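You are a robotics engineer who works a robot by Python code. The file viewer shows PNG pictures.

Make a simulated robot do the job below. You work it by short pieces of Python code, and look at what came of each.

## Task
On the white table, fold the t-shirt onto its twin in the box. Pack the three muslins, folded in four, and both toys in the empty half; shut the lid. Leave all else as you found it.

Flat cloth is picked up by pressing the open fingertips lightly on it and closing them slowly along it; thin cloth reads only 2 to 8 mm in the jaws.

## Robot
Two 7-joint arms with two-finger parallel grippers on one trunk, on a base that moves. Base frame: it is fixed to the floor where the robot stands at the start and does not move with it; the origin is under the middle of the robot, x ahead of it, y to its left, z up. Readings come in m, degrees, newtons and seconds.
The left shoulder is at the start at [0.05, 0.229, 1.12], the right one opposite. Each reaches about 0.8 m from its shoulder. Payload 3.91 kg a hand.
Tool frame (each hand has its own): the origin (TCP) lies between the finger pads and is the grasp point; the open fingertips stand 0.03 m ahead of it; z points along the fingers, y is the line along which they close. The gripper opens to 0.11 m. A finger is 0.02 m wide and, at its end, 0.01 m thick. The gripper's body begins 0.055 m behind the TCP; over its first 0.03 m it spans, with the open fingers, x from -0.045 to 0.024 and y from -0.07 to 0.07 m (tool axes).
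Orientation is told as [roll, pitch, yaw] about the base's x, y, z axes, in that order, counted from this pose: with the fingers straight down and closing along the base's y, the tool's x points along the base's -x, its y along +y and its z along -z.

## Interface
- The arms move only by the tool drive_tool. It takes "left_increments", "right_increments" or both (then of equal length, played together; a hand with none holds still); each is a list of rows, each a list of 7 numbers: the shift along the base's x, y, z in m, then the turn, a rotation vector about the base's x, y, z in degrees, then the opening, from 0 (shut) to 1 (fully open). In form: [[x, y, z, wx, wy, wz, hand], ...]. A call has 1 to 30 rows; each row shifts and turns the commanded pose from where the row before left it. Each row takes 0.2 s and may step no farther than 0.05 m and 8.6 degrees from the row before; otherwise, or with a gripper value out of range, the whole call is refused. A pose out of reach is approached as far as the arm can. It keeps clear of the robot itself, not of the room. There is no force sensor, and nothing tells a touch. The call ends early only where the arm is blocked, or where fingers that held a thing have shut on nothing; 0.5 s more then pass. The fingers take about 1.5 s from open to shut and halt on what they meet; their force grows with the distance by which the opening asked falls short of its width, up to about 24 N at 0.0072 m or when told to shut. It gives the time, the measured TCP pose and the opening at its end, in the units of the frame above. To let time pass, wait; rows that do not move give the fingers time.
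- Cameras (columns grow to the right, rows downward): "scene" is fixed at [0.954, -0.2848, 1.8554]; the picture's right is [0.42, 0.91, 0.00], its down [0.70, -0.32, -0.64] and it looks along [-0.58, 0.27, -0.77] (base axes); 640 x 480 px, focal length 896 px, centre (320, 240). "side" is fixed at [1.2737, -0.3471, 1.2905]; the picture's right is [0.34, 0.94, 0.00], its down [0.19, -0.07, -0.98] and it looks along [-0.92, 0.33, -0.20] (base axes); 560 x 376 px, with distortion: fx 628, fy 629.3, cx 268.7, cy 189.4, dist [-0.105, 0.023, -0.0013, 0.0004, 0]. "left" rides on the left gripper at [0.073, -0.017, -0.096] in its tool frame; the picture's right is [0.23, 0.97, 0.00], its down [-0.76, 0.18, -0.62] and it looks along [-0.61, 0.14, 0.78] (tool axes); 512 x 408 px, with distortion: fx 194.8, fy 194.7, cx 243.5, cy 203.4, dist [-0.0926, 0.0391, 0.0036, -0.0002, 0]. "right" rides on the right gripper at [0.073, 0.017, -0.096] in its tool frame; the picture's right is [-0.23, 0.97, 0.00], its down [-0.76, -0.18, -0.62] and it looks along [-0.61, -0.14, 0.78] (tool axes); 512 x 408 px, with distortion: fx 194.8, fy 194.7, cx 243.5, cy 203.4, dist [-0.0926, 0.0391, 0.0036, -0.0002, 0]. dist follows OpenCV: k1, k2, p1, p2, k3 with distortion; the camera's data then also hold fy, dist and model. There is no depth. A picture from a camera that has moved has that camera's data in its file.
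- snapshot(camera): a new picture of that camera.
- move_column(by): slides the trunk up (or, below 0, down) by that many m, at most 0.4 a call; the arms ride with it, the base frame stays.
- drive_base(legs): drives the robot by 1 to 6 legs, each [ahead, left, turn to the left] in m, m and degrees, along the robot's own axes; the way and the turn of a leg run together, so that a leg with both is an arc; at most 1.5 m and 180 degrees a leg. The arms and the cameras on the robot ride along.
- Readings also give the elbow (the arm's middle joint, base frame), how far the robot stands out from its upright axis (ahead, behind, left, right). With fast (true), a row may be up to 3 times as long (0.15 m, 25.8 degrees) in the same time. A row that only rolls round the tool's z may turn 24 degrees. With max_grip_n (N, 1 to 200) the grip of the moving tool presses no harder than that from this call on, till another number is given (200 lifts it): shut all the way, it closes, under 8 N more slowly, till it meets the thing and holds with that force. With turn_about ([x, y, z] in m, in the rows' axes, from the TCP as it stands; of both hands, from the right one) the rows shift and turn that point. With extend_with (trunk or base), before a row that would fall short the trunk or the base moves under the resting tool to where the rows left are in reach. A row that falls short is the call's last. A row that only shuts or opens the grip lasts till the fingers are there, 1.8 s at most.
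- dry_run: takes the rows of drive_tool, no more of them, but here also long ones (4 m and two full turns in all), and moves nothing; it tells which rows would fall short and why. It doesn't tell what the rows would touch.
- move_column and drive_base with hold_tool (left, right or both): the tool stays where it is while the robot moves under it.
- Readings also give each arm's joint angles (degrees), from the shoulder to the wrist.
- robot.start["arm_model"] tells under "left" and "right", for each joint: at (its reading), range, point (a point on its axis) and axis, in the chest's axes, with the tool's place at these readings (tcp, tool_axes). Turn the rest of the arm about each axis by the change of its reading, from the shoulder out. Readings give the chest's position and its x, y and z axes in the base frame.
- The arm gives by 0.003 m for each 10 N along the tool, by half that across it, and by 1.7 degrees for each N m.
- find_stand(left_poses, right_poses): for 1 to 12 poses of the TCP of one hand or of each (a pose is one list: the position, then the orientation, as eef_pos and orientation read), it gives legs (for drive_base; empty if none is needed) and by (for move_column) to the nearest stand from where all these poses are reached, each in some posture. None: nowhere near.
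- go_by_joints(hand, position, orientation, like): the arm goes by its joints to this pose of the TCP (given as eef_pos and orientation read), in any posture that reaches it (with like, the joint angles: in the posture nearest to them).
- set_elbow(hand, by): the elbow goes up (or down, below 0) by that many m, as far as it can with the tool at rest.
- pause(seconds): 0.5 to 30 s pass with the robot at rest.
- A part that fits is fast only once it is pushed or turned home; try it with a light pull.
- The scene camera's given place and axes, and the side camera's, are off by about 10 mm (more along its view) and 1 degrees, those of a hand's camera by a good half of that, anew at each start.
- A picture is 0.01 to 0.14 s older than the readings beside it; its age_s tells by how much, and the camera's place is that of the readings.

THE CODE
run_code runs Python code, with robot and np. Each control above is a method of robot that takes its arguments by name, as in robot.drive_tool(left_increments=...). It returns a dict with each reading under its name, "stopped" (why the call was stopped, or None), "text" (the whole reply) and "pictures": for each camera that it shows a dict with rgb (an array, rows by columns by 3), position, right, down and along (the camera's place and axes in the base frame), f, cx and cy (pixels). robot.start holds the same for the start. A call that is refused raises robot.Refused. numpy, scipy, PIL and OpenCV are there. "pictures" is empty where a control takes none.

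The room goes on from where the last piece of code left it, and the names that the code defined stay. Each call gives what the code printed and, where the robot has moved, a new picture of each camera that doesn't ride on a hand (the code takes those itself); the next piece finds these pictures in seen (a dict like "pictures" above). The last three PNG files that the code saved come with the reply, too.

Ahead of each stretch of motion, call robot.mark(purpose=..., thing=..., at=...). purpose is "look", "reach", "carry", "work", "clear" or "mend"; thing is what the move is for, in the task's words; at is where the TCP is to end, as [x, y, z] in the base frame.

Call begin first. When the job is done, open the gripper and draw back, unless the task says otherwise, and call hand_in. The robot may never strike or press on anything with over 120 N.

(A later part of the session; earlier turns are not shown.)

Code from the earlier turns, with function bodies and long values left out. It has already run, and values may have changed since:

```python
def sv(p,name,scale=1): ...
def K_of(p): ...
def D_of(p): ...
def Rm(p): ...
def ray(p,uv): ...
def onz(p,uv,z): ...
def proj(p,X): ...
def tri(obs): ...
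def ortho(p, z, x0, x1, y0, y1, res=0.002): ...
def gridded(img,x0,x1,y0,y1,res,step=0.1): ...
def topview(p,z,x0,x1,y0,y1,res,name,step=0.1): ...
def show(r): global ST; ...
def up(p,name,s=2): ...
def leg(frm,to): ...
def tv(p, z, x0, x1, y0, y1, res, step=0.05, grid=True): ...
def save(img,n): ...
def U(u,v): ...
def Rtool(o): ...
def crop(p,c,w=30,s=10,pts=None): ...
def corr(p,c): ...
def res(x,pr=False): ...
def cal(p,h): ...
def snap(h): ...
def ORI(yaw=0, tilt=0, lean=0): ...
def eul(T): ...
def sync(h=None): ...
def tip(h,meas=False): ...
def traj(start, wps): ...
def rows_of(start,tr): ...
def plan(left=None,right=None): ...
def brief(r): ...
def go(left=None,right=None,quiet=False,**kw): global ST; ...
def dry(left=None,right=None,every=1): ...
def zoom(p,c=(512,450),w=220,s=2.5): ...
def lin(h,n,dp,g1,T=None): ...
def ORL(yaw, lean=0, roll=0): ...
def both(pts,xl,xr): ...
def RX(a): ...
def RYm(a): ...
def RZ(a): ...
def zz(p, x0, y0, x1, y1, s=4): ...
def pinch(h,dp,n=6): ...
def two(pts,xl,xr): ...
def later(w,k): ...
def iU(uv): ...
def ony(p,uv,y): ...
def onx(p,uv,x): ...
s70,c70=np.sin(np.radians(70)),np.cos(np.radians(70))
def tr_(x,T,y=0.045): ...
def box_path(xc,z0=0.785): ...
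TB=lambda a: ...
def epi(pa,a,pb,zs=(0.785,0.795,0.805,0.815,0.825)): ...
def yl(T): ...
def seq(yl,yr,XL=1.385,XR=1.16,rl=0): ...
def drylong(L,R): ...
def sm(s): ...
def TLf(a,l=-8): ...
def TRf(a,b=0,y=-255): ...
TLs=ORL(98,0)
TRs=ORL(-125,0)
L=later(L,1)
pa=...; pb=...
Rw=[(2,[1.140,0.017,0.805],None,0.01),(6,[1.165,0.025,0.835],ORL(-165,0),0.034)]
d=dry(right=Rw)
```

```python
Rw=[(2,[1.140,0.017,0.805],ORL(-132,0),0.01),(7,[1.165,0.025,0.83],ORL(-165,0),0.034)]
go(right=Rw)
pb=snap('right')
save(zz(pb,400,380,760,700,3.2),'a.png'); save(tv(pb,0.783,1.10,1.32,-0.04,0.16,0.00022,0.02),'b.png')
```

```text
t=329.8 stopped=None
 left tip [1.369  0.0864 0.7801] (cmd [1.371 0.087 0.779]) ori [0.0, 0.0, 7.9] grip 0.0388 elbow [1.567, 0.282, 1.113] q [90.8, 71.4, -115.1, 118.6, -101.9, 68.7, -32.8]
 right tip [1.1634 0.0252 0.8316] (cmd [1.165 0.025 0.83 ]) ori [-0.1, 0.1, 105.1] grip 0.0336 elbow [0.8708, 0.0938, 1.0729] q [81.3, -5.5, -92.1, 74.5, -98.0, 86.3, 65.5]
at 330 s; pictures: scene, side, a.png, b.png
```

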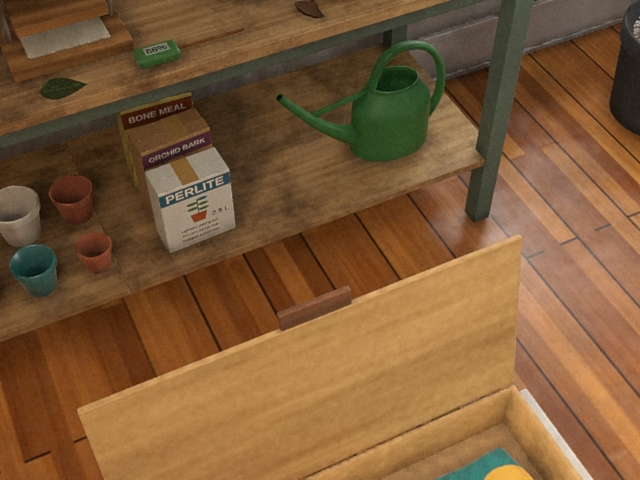

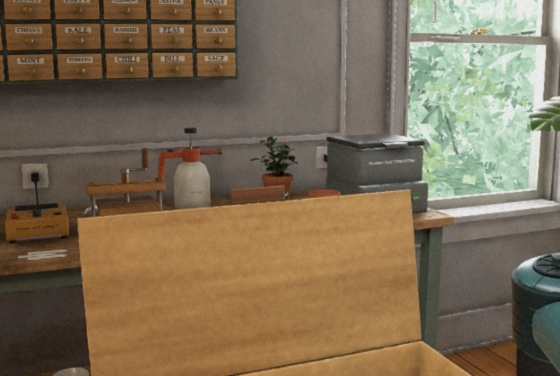

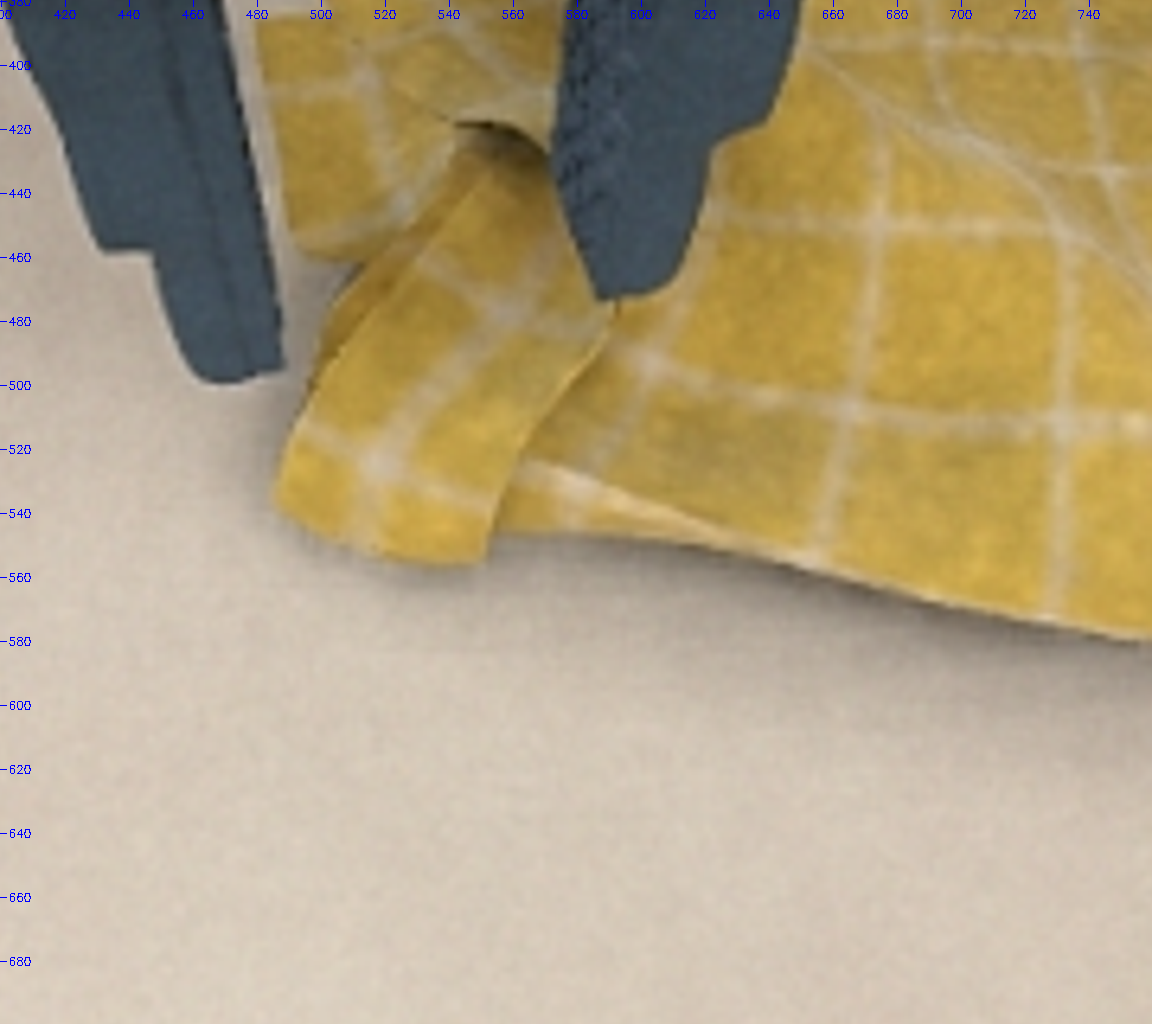

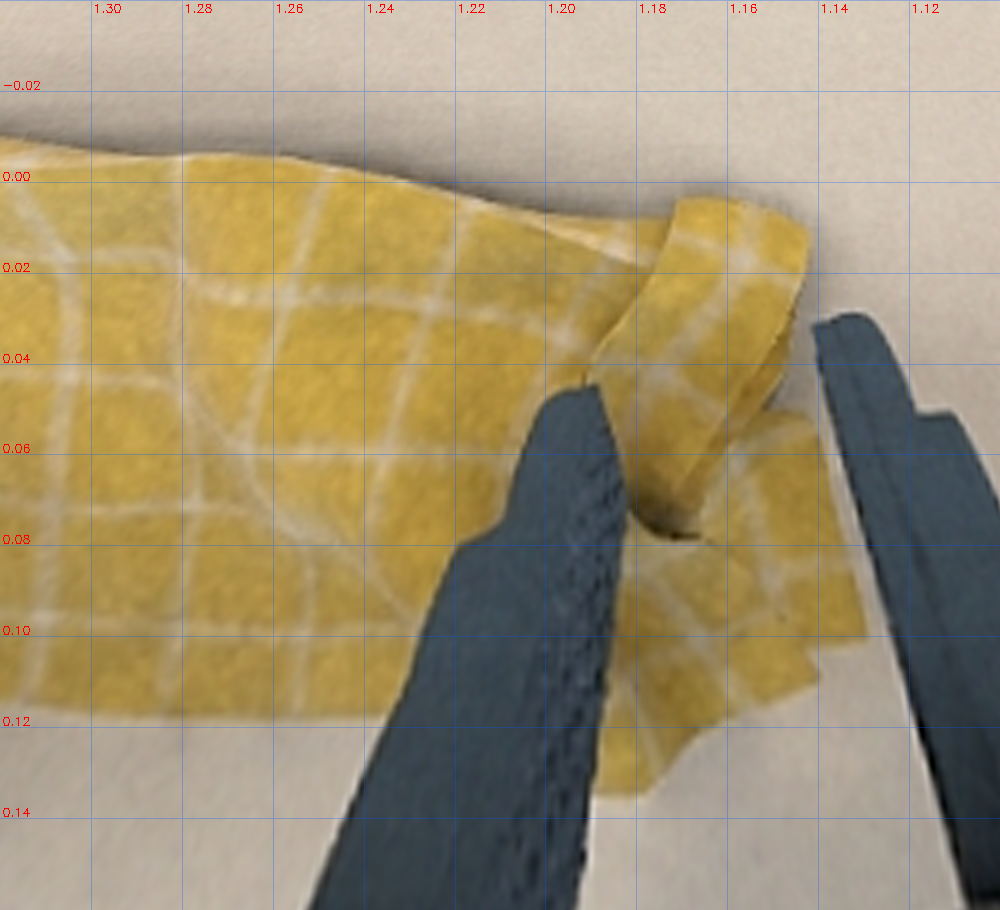

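```python
robot.mark(purpose='mend',thing='yellow muslin',at=[1.10,0.012,0.813])
T=ORL(-172,0)
Rw=[(3,[1.177,0.017,0.797],T,0.024),(5,[1.177,0.017,0.7845],T,0.024),(9,[1.145,0.014,0.7832],T,0.024),(14,[1.103,0.012,0.7815],T,0.024)]
L=[(3,[1.371,0.087,0.7772],None,0.04)]
d=dry(left=L,right=Rw)
if 'every row' in d['text']:
    go(left=L,right=Rw)
    pb=snap('right')
    save(zz(pb,440,330,900,700,2.5),'a.png'); save(tv(pb,0.783,1.08,1.32,-0.04,0.16,0.00024,0.02),'b.png')
```

```text
rows 14 every 1 every row is in reach
t=333.0 stopped=None
 left tip [1.3688 0.0866 0.7797] (cmd [1.371  0.087  0.7772]) ori [0.1, 0.0, 7.9] grip 0.0388 elbow [1.567, 0.282, 1.113] q [90.7, 71.4, -115.1, 118.5, -101.9, 68.6, -32.9]
 right tip [1.1017 0.012  0.7837] (cmd [1.103  0.012  0.7815]) ori [-0.2, 0.1, 98.0] grip 0.0240 elbow [0.816, 0.0941, 1.0512] q [77.5, 4.7, -95.5, 80.8, -101.4, 81.5, 69.6]
at 333 s; pictures: scene, side, a.png, b.png
```

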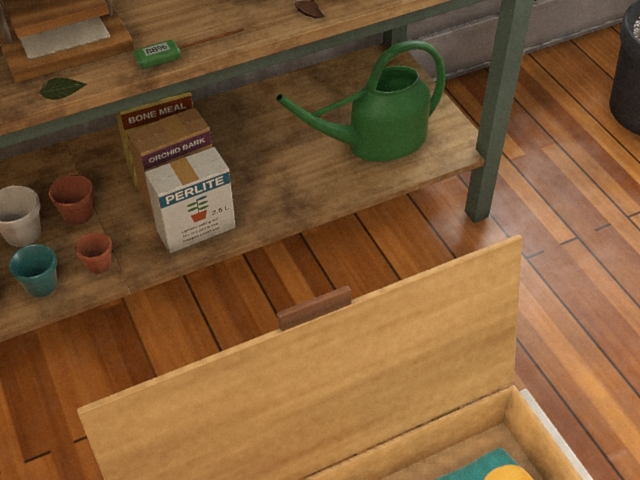

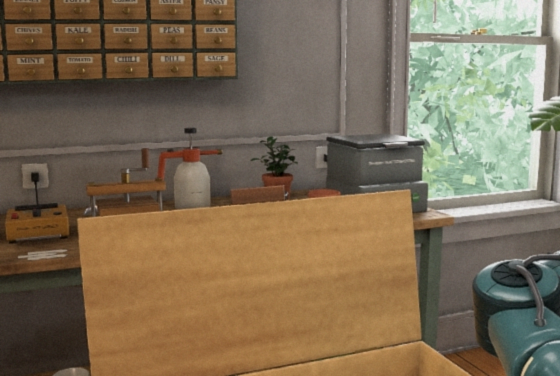

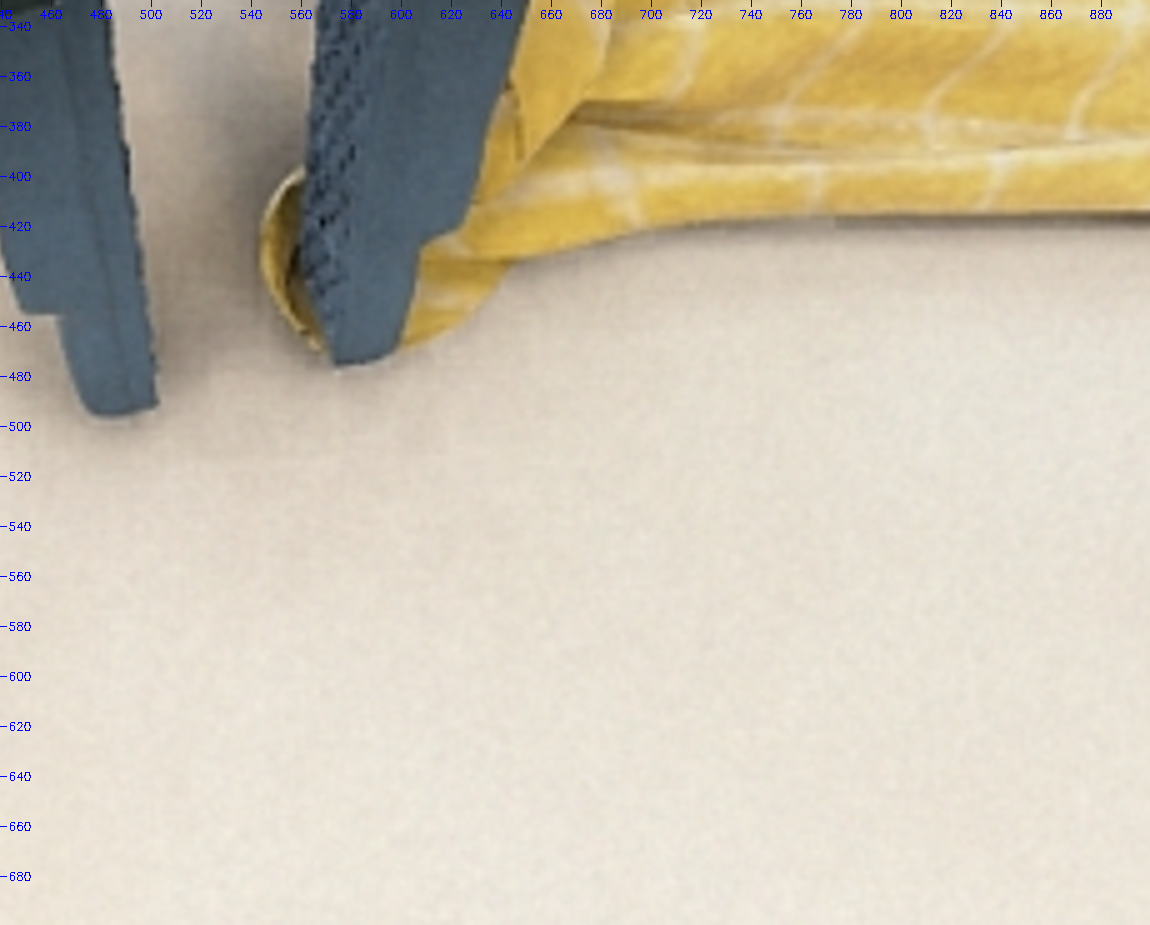

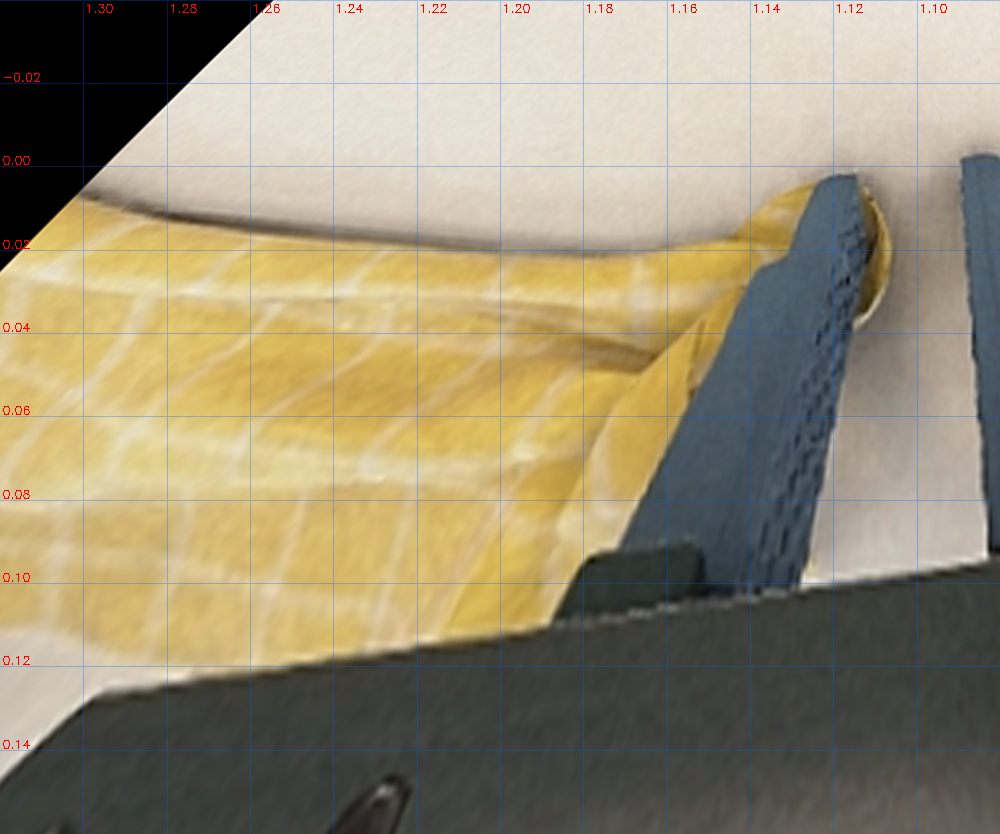

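```python
robot.mark(purpose='clear',thing='yellow muslin',at=[1.12,0.10,0.92])
Rw=[(2,[1.111,0.011,0.7825],None,0.024),(4,[1.112,0.012,0.805],None,0.028),(9,[1.12,0.09,0.885],RX(-12)@ORL(-150,0),0.04)]
go(right=Rw)
pb=snap('right'); pa=snap('left')
up(pb,'r.png'); save(tv(pb,0.785,1.08,1.42,-0.05,0.18,0.00033,0.02),'b.png'); save(tv(pa,0.780,1.25,1.45,-0.04,0.18,0.00025,0.02),'c.png')
```

```text
t=335.7 stopped=None
 left tip [1.3688 0.0866 0.7796] (cmd [1.371  0.087  0.7772]) ori [0.1, 0.0, 7.9] grip 0.0388 elbow [1.567, 0.282, 1.113] q [90.7, 71.4, -115.1, 118.5, -101.9, 68.6, -32.9]
 right tip [1.118  0.0899 0.8858] (cmd [1.12  0.09  0.885]) ori [5.9, 10.4, 120.7] grip 0.0408 elbow [0.821, 0.086, 1.115] q [89.2, 3.7, -92.8, 106.7, -103.2, 90.1, 73.3]
at 336 s; pictures: scene, side, r.png, b.png, c.png
```

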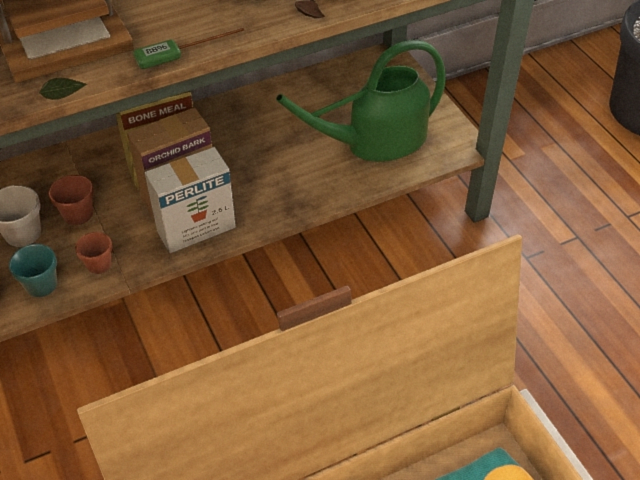

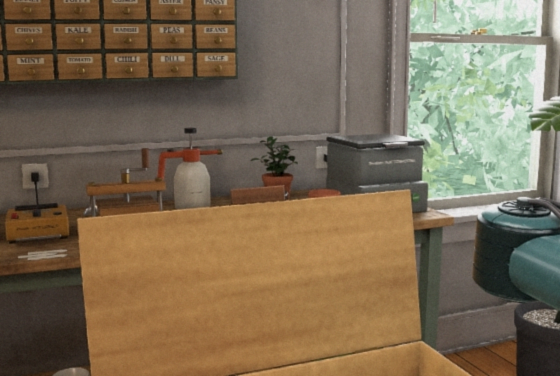

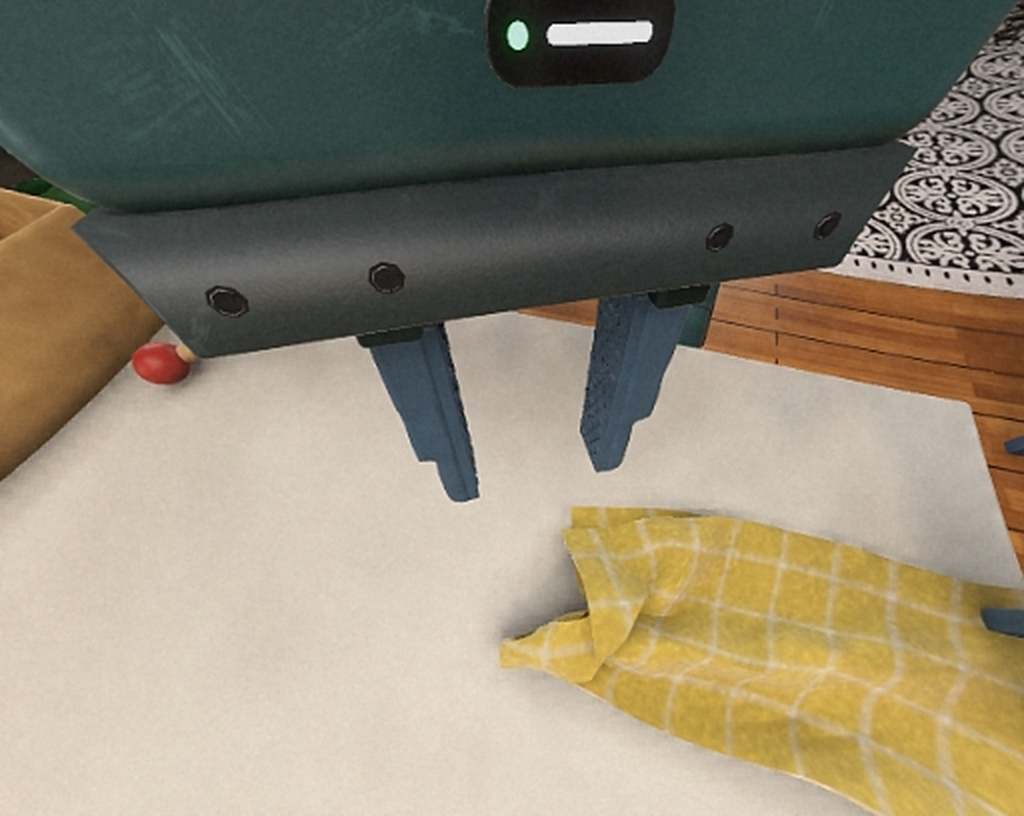

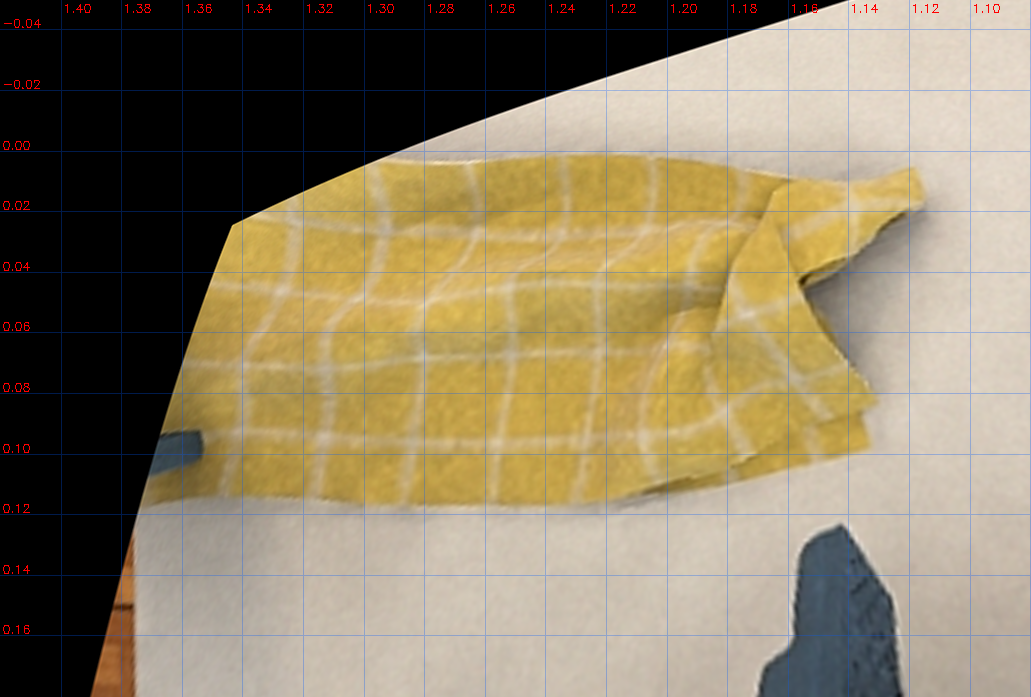

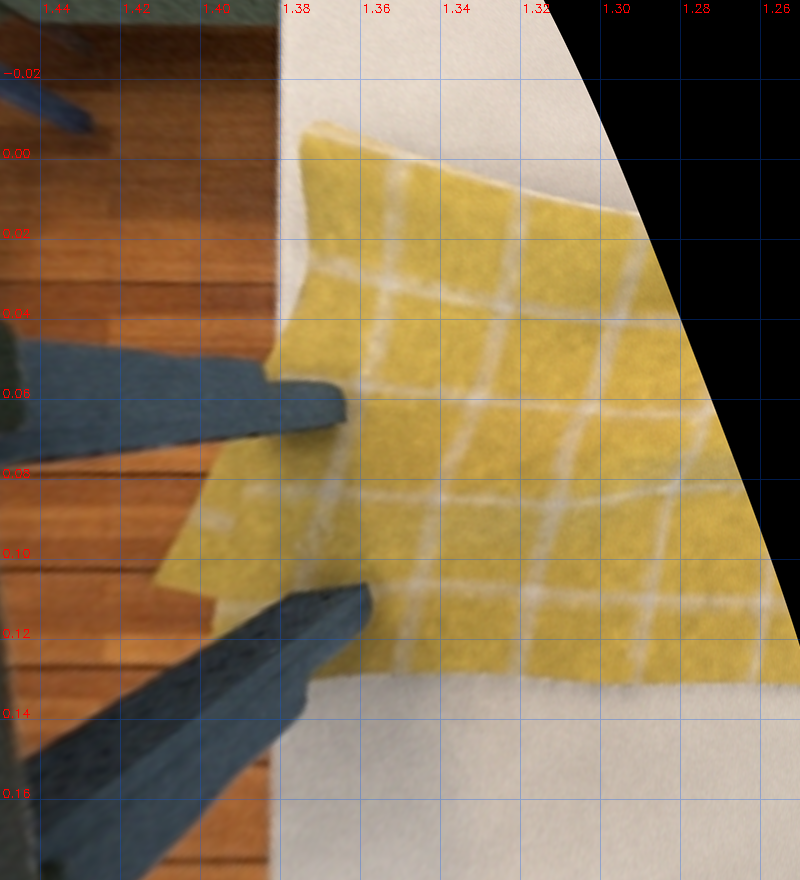

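```python
robot.mark(purpose='mend',thing='yellow muslin',at=[1.44,0.07,0.79])
T=RX(1.2)@ORL(100,0)
L=[(1,[1.371,0.087,0.7785],T,0.04),(4,[1.384,0.086,0.7785],T,0.04),(6,[1.386,0.085,0.80],None,0.045),(11,[1.42,0.075,0.835],ORI(132,24,0),0.055),(16,[1.43,0.07,0.805],ORI(162,52,0),0.065),(20,[1.417,0.068,0.78],ORI(180,70,0),0.068)]
Rw=[(6,[1.10,0.08,0.89],RX(-11)@ORL(-140,0),0.04),(20,[0.90,0.06,0.95],ORL(-35,10),0.04)]
d=dry(left=L,right=Rw)
if 'every row' in d['text']:
    go(left=L,right=Rw)
    pl2=snap('left')
    save(zz(pl2,380,300,700,720,2.5),'a.png')
    for y in [0.0,0.04,0.07,0.11,0.15]:
        print(y,[iU(proj(pl2,[x,y,z]))[0].round() for x,z in [(1.382,0.777),(1.40,0.777),(1.382,0.757),(1.40,0.757)]])
```

```text
rows 20 every 1 every row is in reach
Traceback (most recent call last):
  File "code137", line 8, in <module>
    go(left=L,right=Rw)
    ~~^^^^^^^^^^^^^^^^^
  File "code14", line 51, in go
    if not kw.get('fast'): assert ms<=0.05 and mr<=8.6,(k,ms,mr)
                                  ^^^^^^^^^^^^^^^^^^^^
AssertionError: ('left_increments', np.float64(0.014269660527928472), np.float64(9.19787460498824))
at 336 s; pictures: scene, side
```

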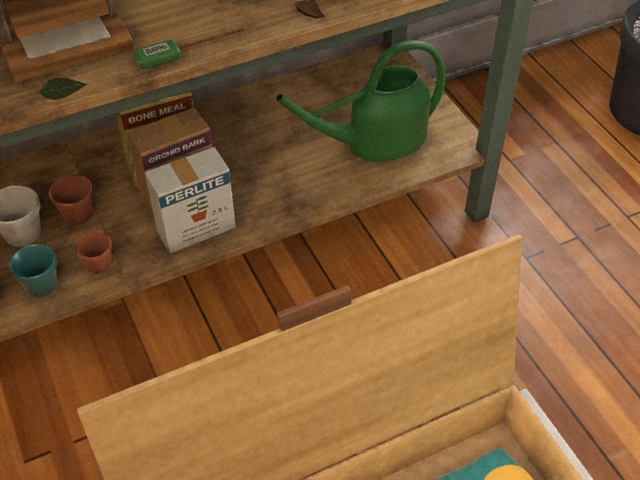

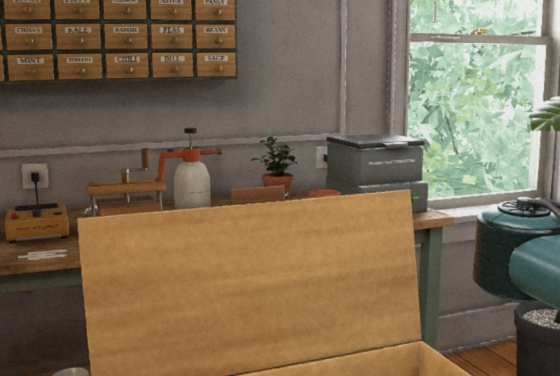

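```python
L=[(1,[1.371,0.087,0.7785],T,0.04),(4,[1.384,0.086,0.7785],T,0.04),(6,[1.386,0.085,0.80],ORL(104,0),0.045),(10,[1.415,0.076,0.835],ORI(122,16,0),0.055)]
Rw=[(10,[1.02,0.07,0.92],RX(-5)@ORL(-100,0),0.04)]
go(left=L,right=Rw,quiet=True)
pl1=snap('left')
save(tv(pl1,0.780,1.25,1.45,-0.04,0.18,0.00025,0.02),'c.png')
L=[(6,[1.43,0.07,0.81],ORI(155,46,0),0.065),(12,[1.419,0.068,0.78],ORI(180,70,0),0.068)]
Rw=[(12,[0.88,0.04,0.96],ORL(-25,10),0.04)]
go(left=L,right=Rw)
pl2=snap('left')
save(zz(pl2,380,300,700,720,2.5),'a.png')
for y in [0.0,0.04,0.07,0.11,0.15]:
    print(y,[iU(proj(pl2,[x,y,z]))[0].round() for x,z in [(1.382,0.777),(1.40,0.777),(1.382,0.757),(1.40,0.757)]])
```

```text
t=341.0 stopped=None
 left tip [1.4172 0.0674 0.7807] (cmd [1.419 0.068 0.78 ]) ori [70.1, -0.1, 90.1] grip 0.0680 elbow [1.5589, 0.2771, 1.062] q [68.1, 67.6, -116.6, 60.9, -4.0, 84.5, -45.6]
 right tip [0.8783 0.0395 0.9609] (cmd [0.88 0.04 0.96]) ori [0.0, -10.2, -114.9] grip 0.0408 elbow [0.6101, 0.1707, 1.1559] q [99.0, 46.4, -88.8, 121.0, -90.7, 95.1, -80.8]
0.0 [array([469., 659.]), array([479., 659.]), array([519., 675.]), array([535., 676.])]
0.04 [array([499., 555.]), array([511., 544.]), array([543., 570.]), array([559., 561.])]
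0.07 [array([517., 492.]), array([530., 477.]), array([557., 507.]), array([572., 493.])]
0.11 [array([537., 425.]), array([549., 406.]), array([571., 439.]), array([586., 422.])]
0.15 [array([552., 371.]), array([564., 351.]), array([583., 385.]), array([597., 366.])]
at 341 s; pictures: scene, side, c.png, a.png
```

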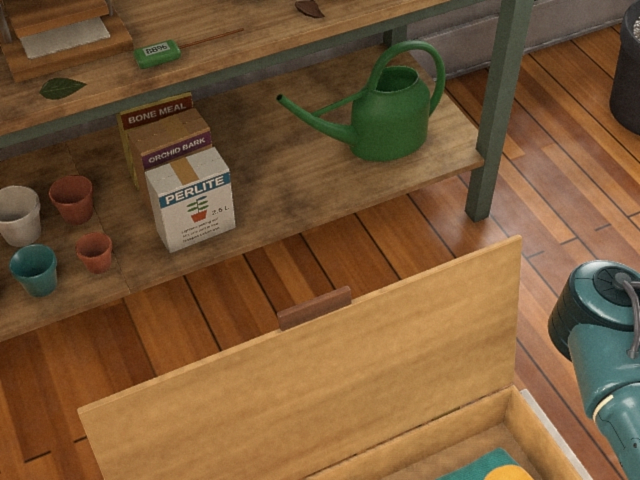

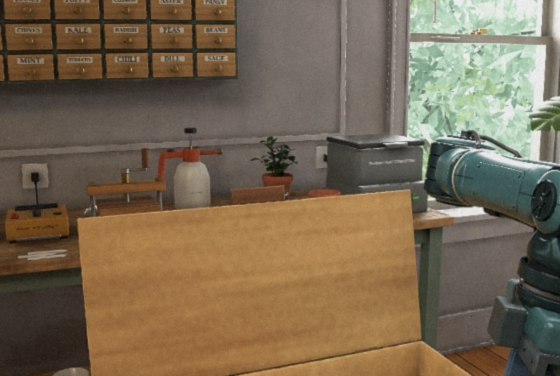

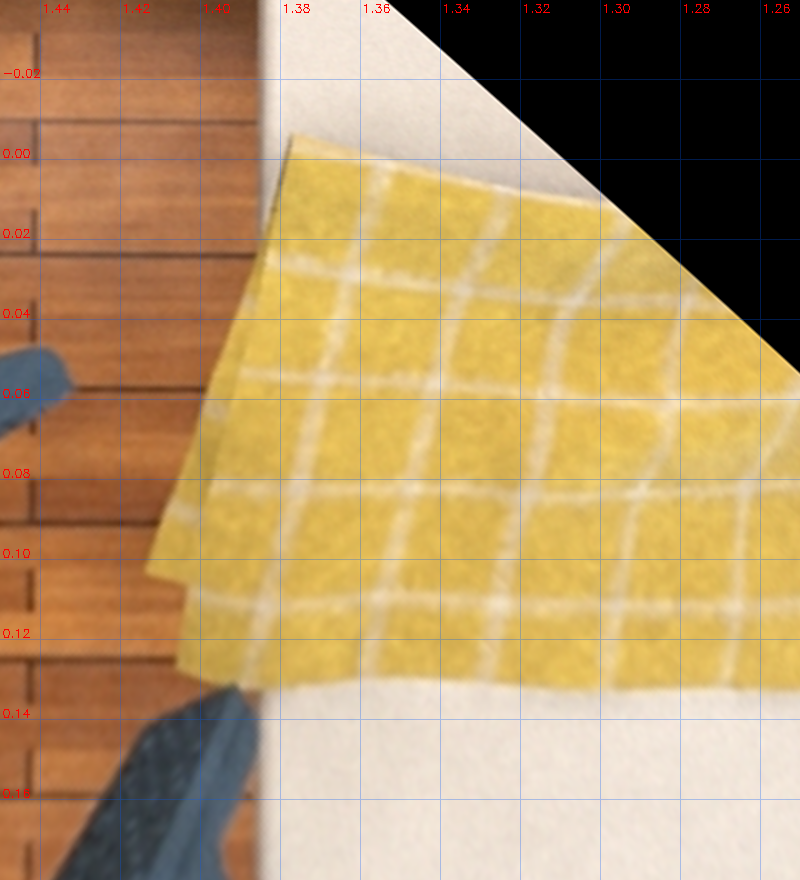

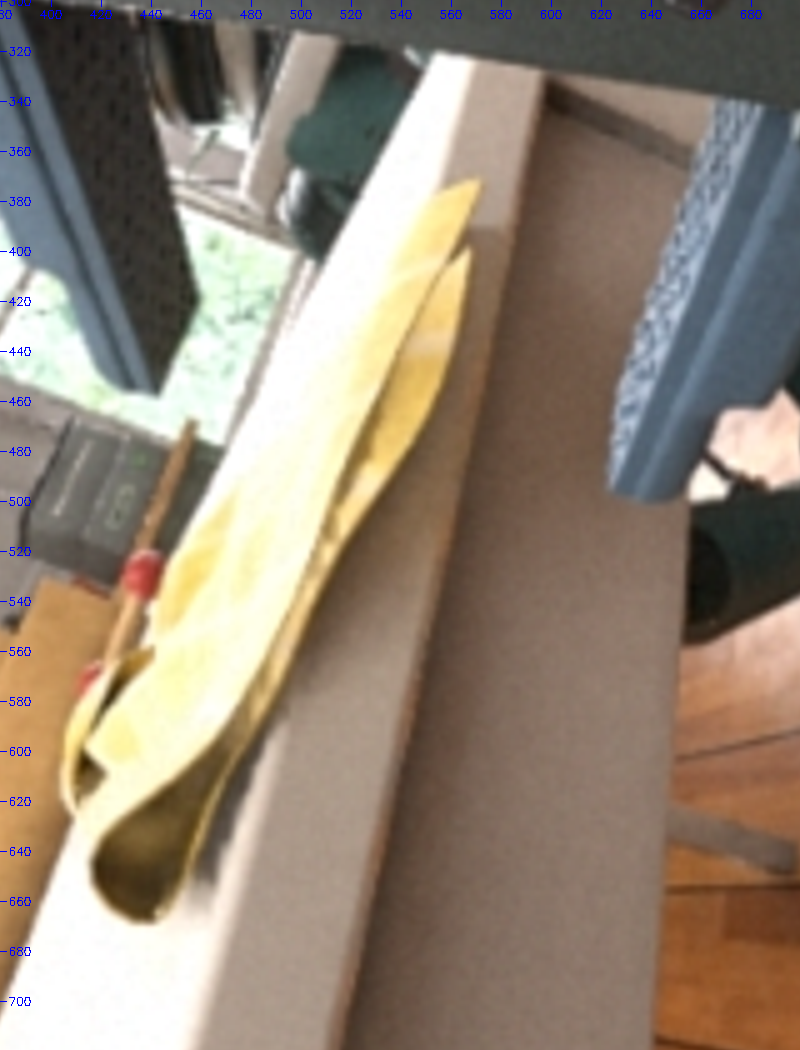

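```python
robot.mark(purpose='reach',thing='yellow muslin',at=[1.405,0.065,0.80])
TE=RZ(-8)@ORI(180,70)
L=[(2,[1.400,0.068,0.781],RZ(-5)@ORI(180,70),0.056),(4,[1.3815,0.068,0.783],TE,0.05)]
for i in range(1,6):
    g=0.05-0.038*i/5; L.append((4+i,[1.390-g/2*c70,0.068,0.783+0.009*i/5],None,g))
L+=[(11,[1.379,0.069,0.7945],None,0.011),(13,[1.378,0.069,0.7915],None,0.0),(14,[1.378,0.069,0.792],None,0.0)]
d=dry(left=L)
if 'every row' in d['text']:
    go(left=L)
    pl2=snap('left')
    save(zz(pl2,380,300,700,720,2.5),'a.png')
```

```text
rows 14 every 1 every row is in reach
t=343.9 stopped=None
 left tip [1.3768 0.0682 0.7929] (cmd [1.378 0.069 0.792]) ori [70.2, -0.1, 82.1] grip 0.0024 elbow [1.5539, 0.2641, 1.065] q [71.3, 65.5, -115.6, 66.1, -9.7, 84.0, -42.6]
 right tip [0.8785 0.0395 0.9609] (cmd [0.88 0.04 0.96]) ori [0.0, -10.2, -115.1] grip 0.0408 elbow [0.6112, 0.1712, 1.156] q [99.0, 46.3, -88.8, 120.9, -90.7, 95.2, -80.6]
at 344 s; pictures: scene, side, a.png
```

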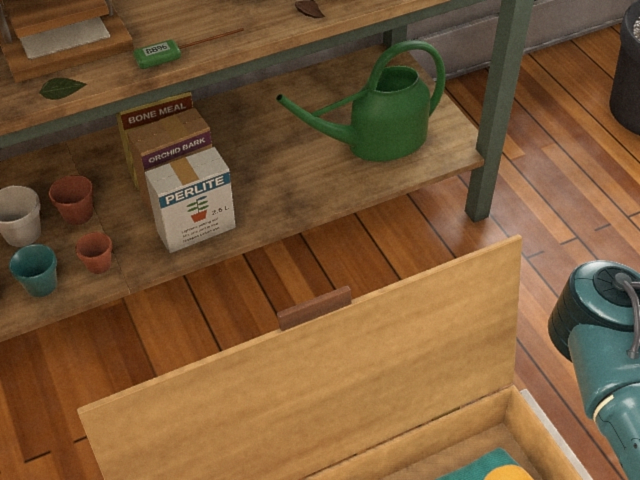

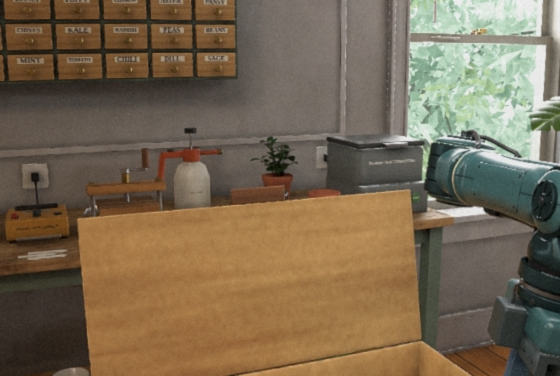

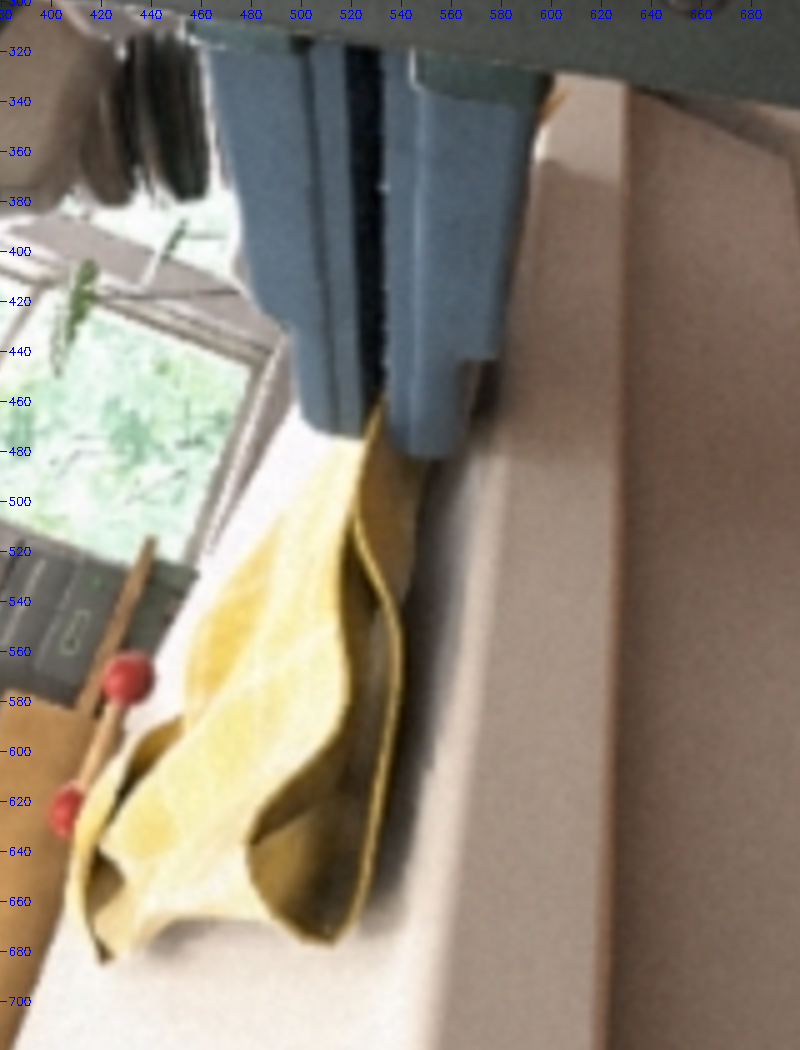

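```python
robot.mark(purpose='mend',thing='yellow muslin',at=[1.12,0.05,1.11])
L=[(4,[1.345,0.067,0.85],RZ(-6)@ORI(180,45),0),(8,[1.26,0.06,0.95],RZ(-3)@ORI(180,20),0),(13,[1.12,0.05,1.085],ORI(180,0),0)]
Rw=[(13,[0.92,0.09,0.94],ORL(48,42),0.04)]
d=dry(left=L,right=Rw)
if 'every row' in d['text']:
    go(left=L,right=Rw)
    robot.pause(seconds=0.5)
    pa=snap('left'); pb=snap('right')
    up(pa,'l.png'); up(pb,'r.png')
```

```text
rows 13 every 1 right hand would fall short: row 9, 10, 11, 12 (row 9: joint 4 at its end (1 is at the shoulder); short by 0.006 m and 6.0 degrees; the last pose is in reach with the trunk moved by 0.1 m; with extend_with the robot looks for a place from which the rows are in reach)
at 344 s; pictures: scene, side
```

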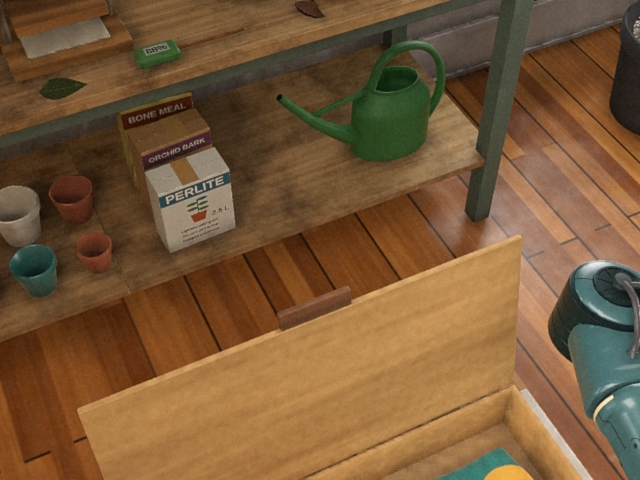

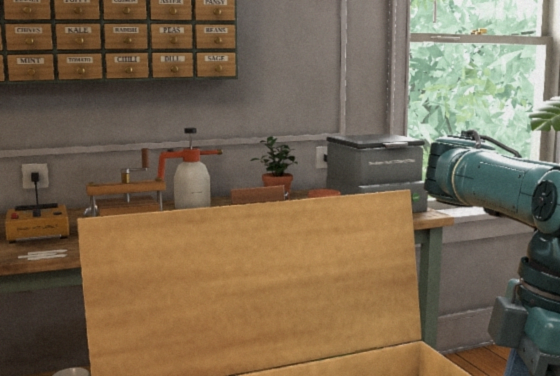

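```python
Rw=[(13,[0.95,0.0,0.94],ORL(52,42),0.04)]
d=dry(left=L,right=Rw)
if 'every row' in d['text']:
    go(left=L,right=Rw)
    robot.pause(seconds=0.5)
    pa=snap('left'); pb=snap('right')
    up(pa,'l.png'); up(pb,'r.png')
```

```text
rows 13 every 1 every row is in reach
t=347.1 stopped=None
 left tip [1.1184 0.0488 1.0864] (cmd [1.12  0.05  1.085]) ori [0.2, 0.1, 90.0] grip 0.0024 elbow [1.3909, 0.1769, 1.3101] q [131.3, 24.7, -106.8, 99.5, -53.1, 86.7, 68.1]
 right tip [0.9486 0.     0.9407] (cmd [0.95 0.   0.94]) ori [-0.1, -42.2, -37.8] grip 0.0408 elbow [0.563, 0.225, 1.112] q [86.0, 60.0, -89.7, 127.2, -107.3, 48.3, -159.4]
at 348 s; pictures: scene, side, l.png, r.png
```

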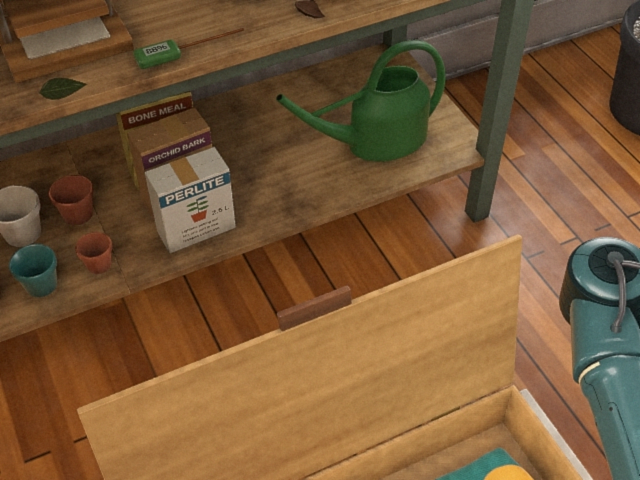

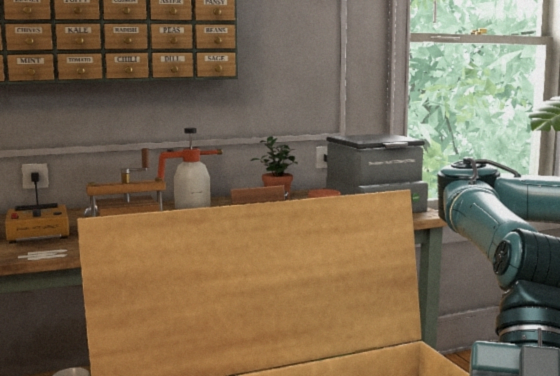

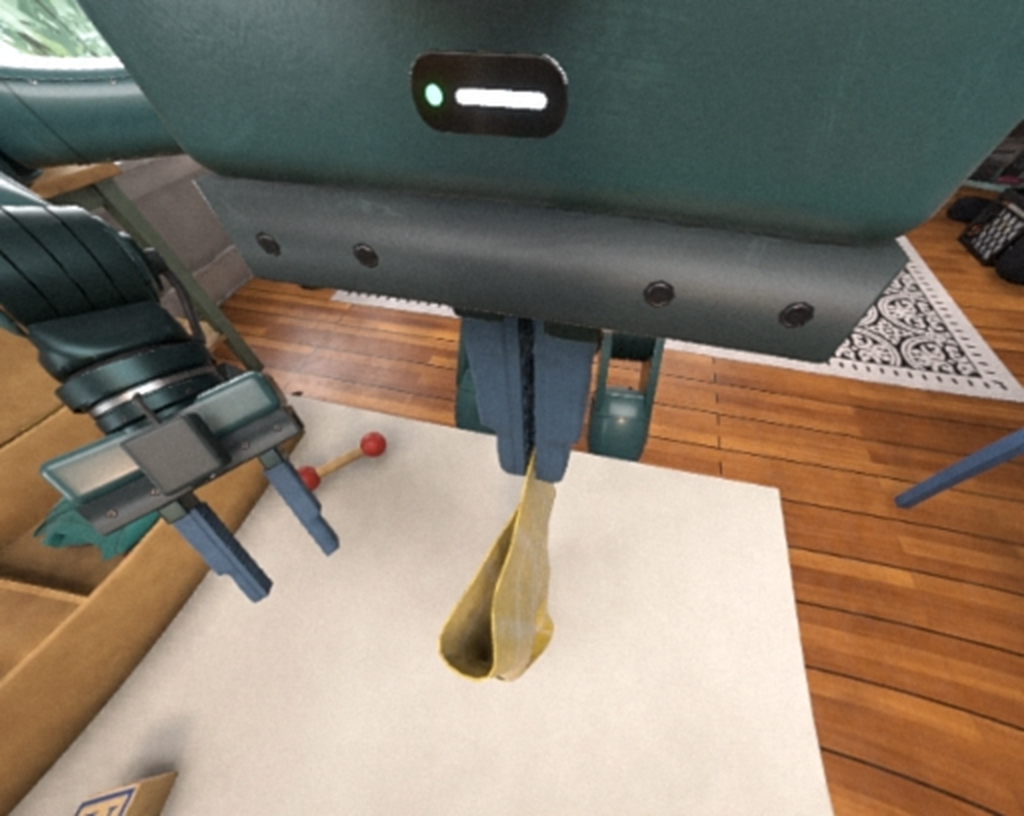

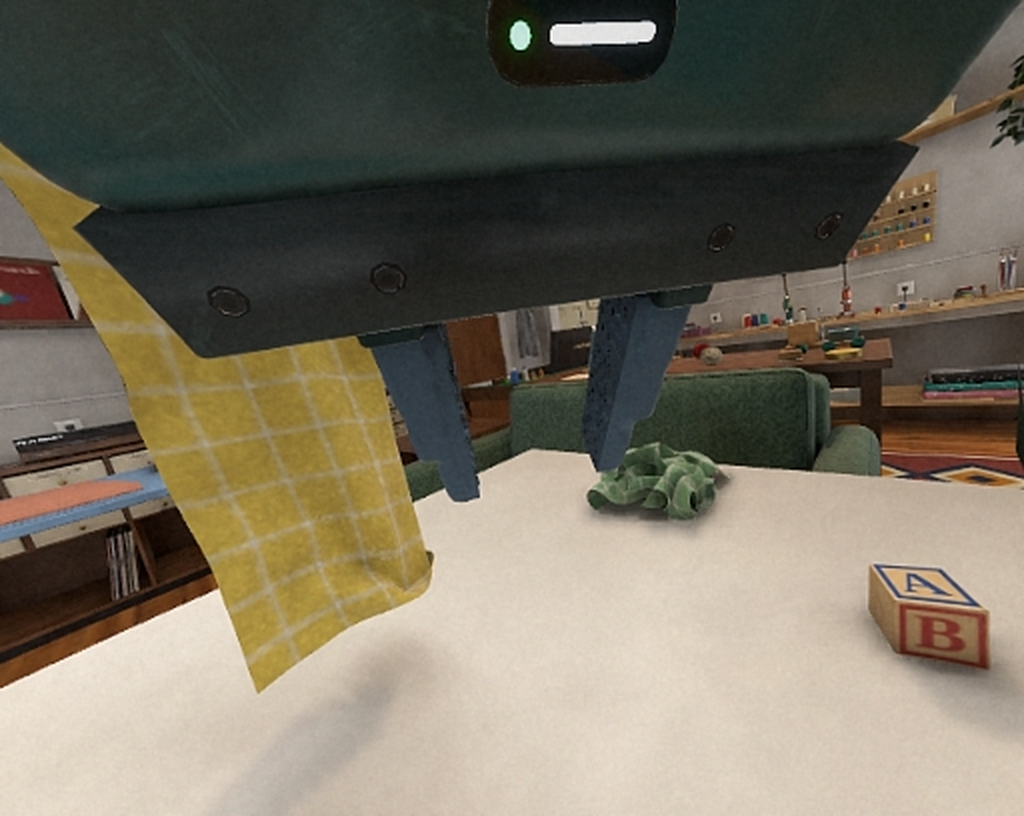

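```python
save(zz(pb,190,470,470,720,4),'a.png'); save(zz(pa,420,440,600,700,4),'b.png')
for uv in [(258,692),(340,632),(425,595),(433,555)]:
    print(onx(pb,U(*uv),1.118).round(3))
```

```text
[1.118 0.087 0.805]
[1.118 0.037 0.81 ]
[ 1.118 -0.028  0.799]
[ 1.118 -0.043  0.827]
at 348 s; pictures: a.png, b.png
```

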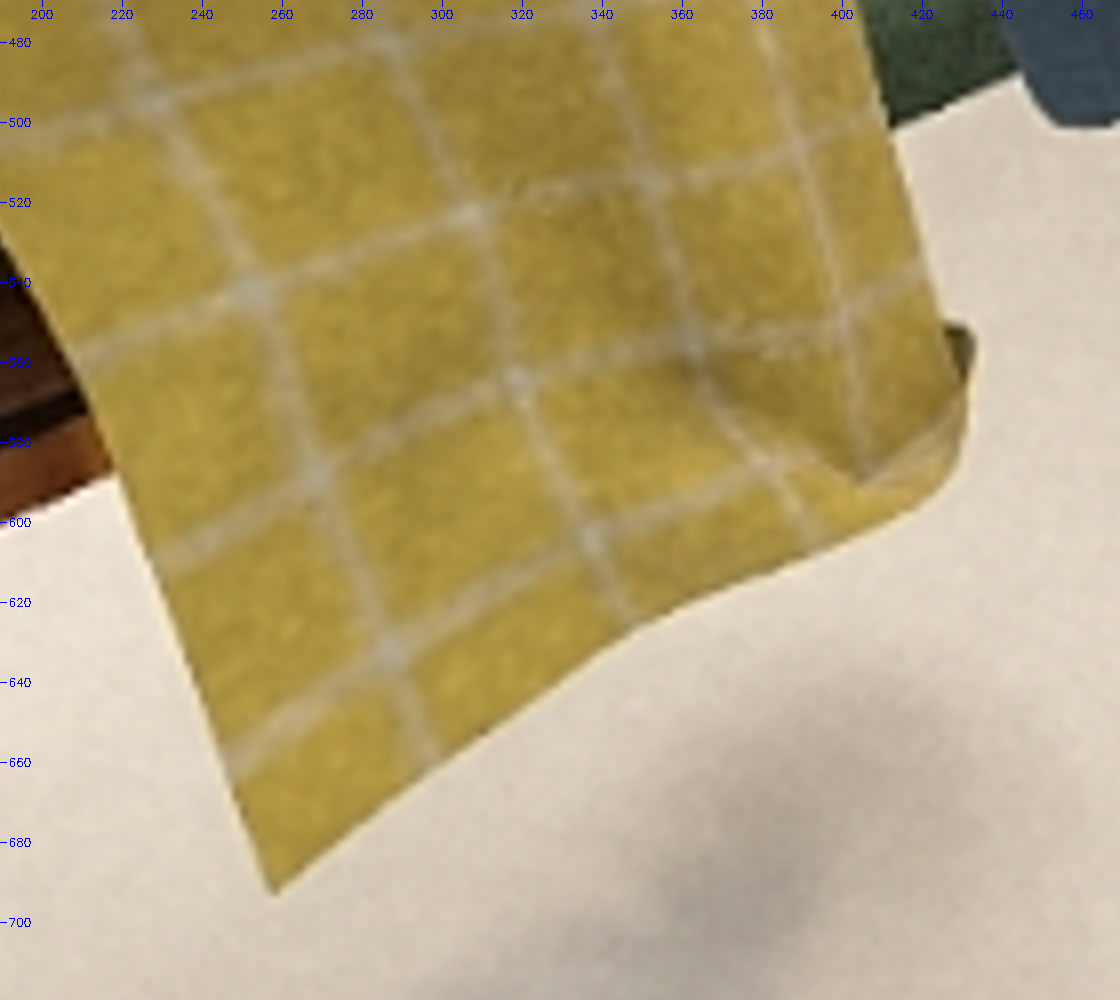

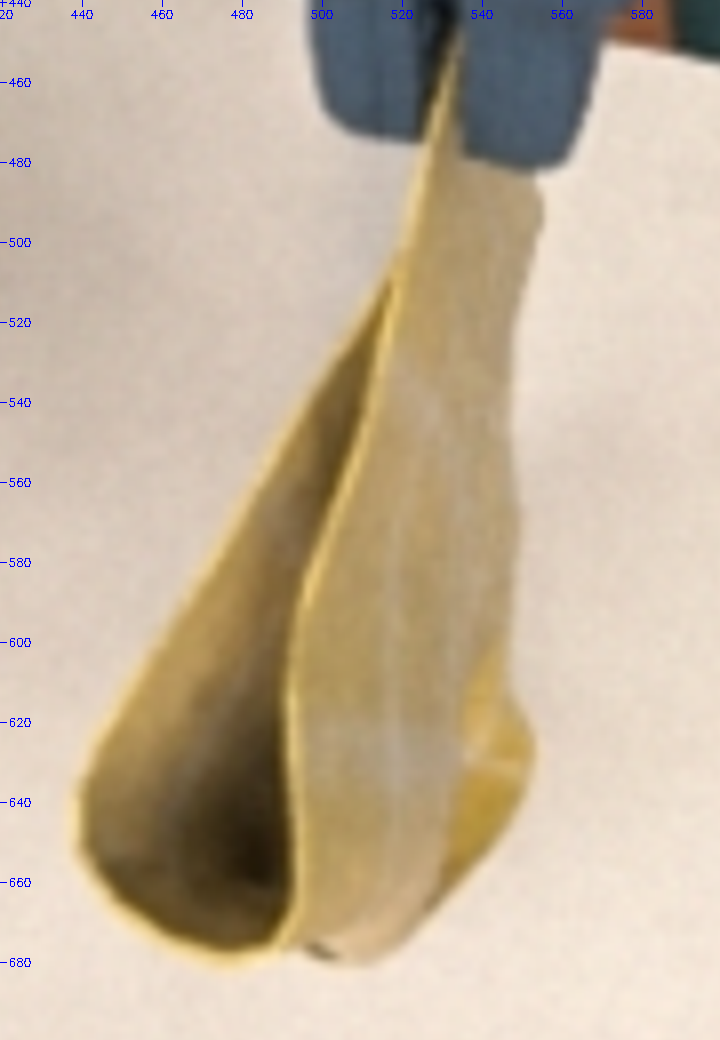

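```python
robot.mark(purpose='work',thing='yellow muslin',at=[1.36,0.055,0.85])
L=[(2,[1.085,0.06,1.078],ORI(180,0),0),(4,[1.085,0.06,1.052],ORI(180,3),0),(7,[1.135,0.058,1.005],ORI(180,12),0),(11,[1.23,0.055,0.915],ORI(180,28),0),(16,[1.345,0.052,0.825],ORI(180,45),0)]
d=dry(left=L)
if 'every row' in d['text']:
    go(left=L)
    pa=snap('left'); pb=snap('right')
    up(pa,'l.png'); save(zz(pb,180,380,480,720,3.2),'a.png'); save(tv(pb,0.783,1.05,1.40,-0.08,0.18,0.0004),'b.png')
```

```text
rows 16 every 1 every row is in reach
t=352.0 stopped=None
 left tip [1.3439 0.0515 0.8262] (cmd [1.345 0.052 0.825]) ori [45.0, 0.2, 90.0] grip 0.0024 elbow [1.5771, 0.3121, 1.1121] q [87.5, 77.1, -113.3, 97.1, -42.7, 57.7, -5.3]
 right tip [ 0.9483 -0.      0.9411] (cmd [0.95 0.   0.94]) ori [-0.1, -42.2, -37.9] grip 0.0408 elbow [0.563, 0.224, 1.1121] q [86.0, 60.0, -89.6, 127.2, -107.3, 48.4, -159.3]
at 352 s; pictures: scene, side, l.png, a.png, b.png
```

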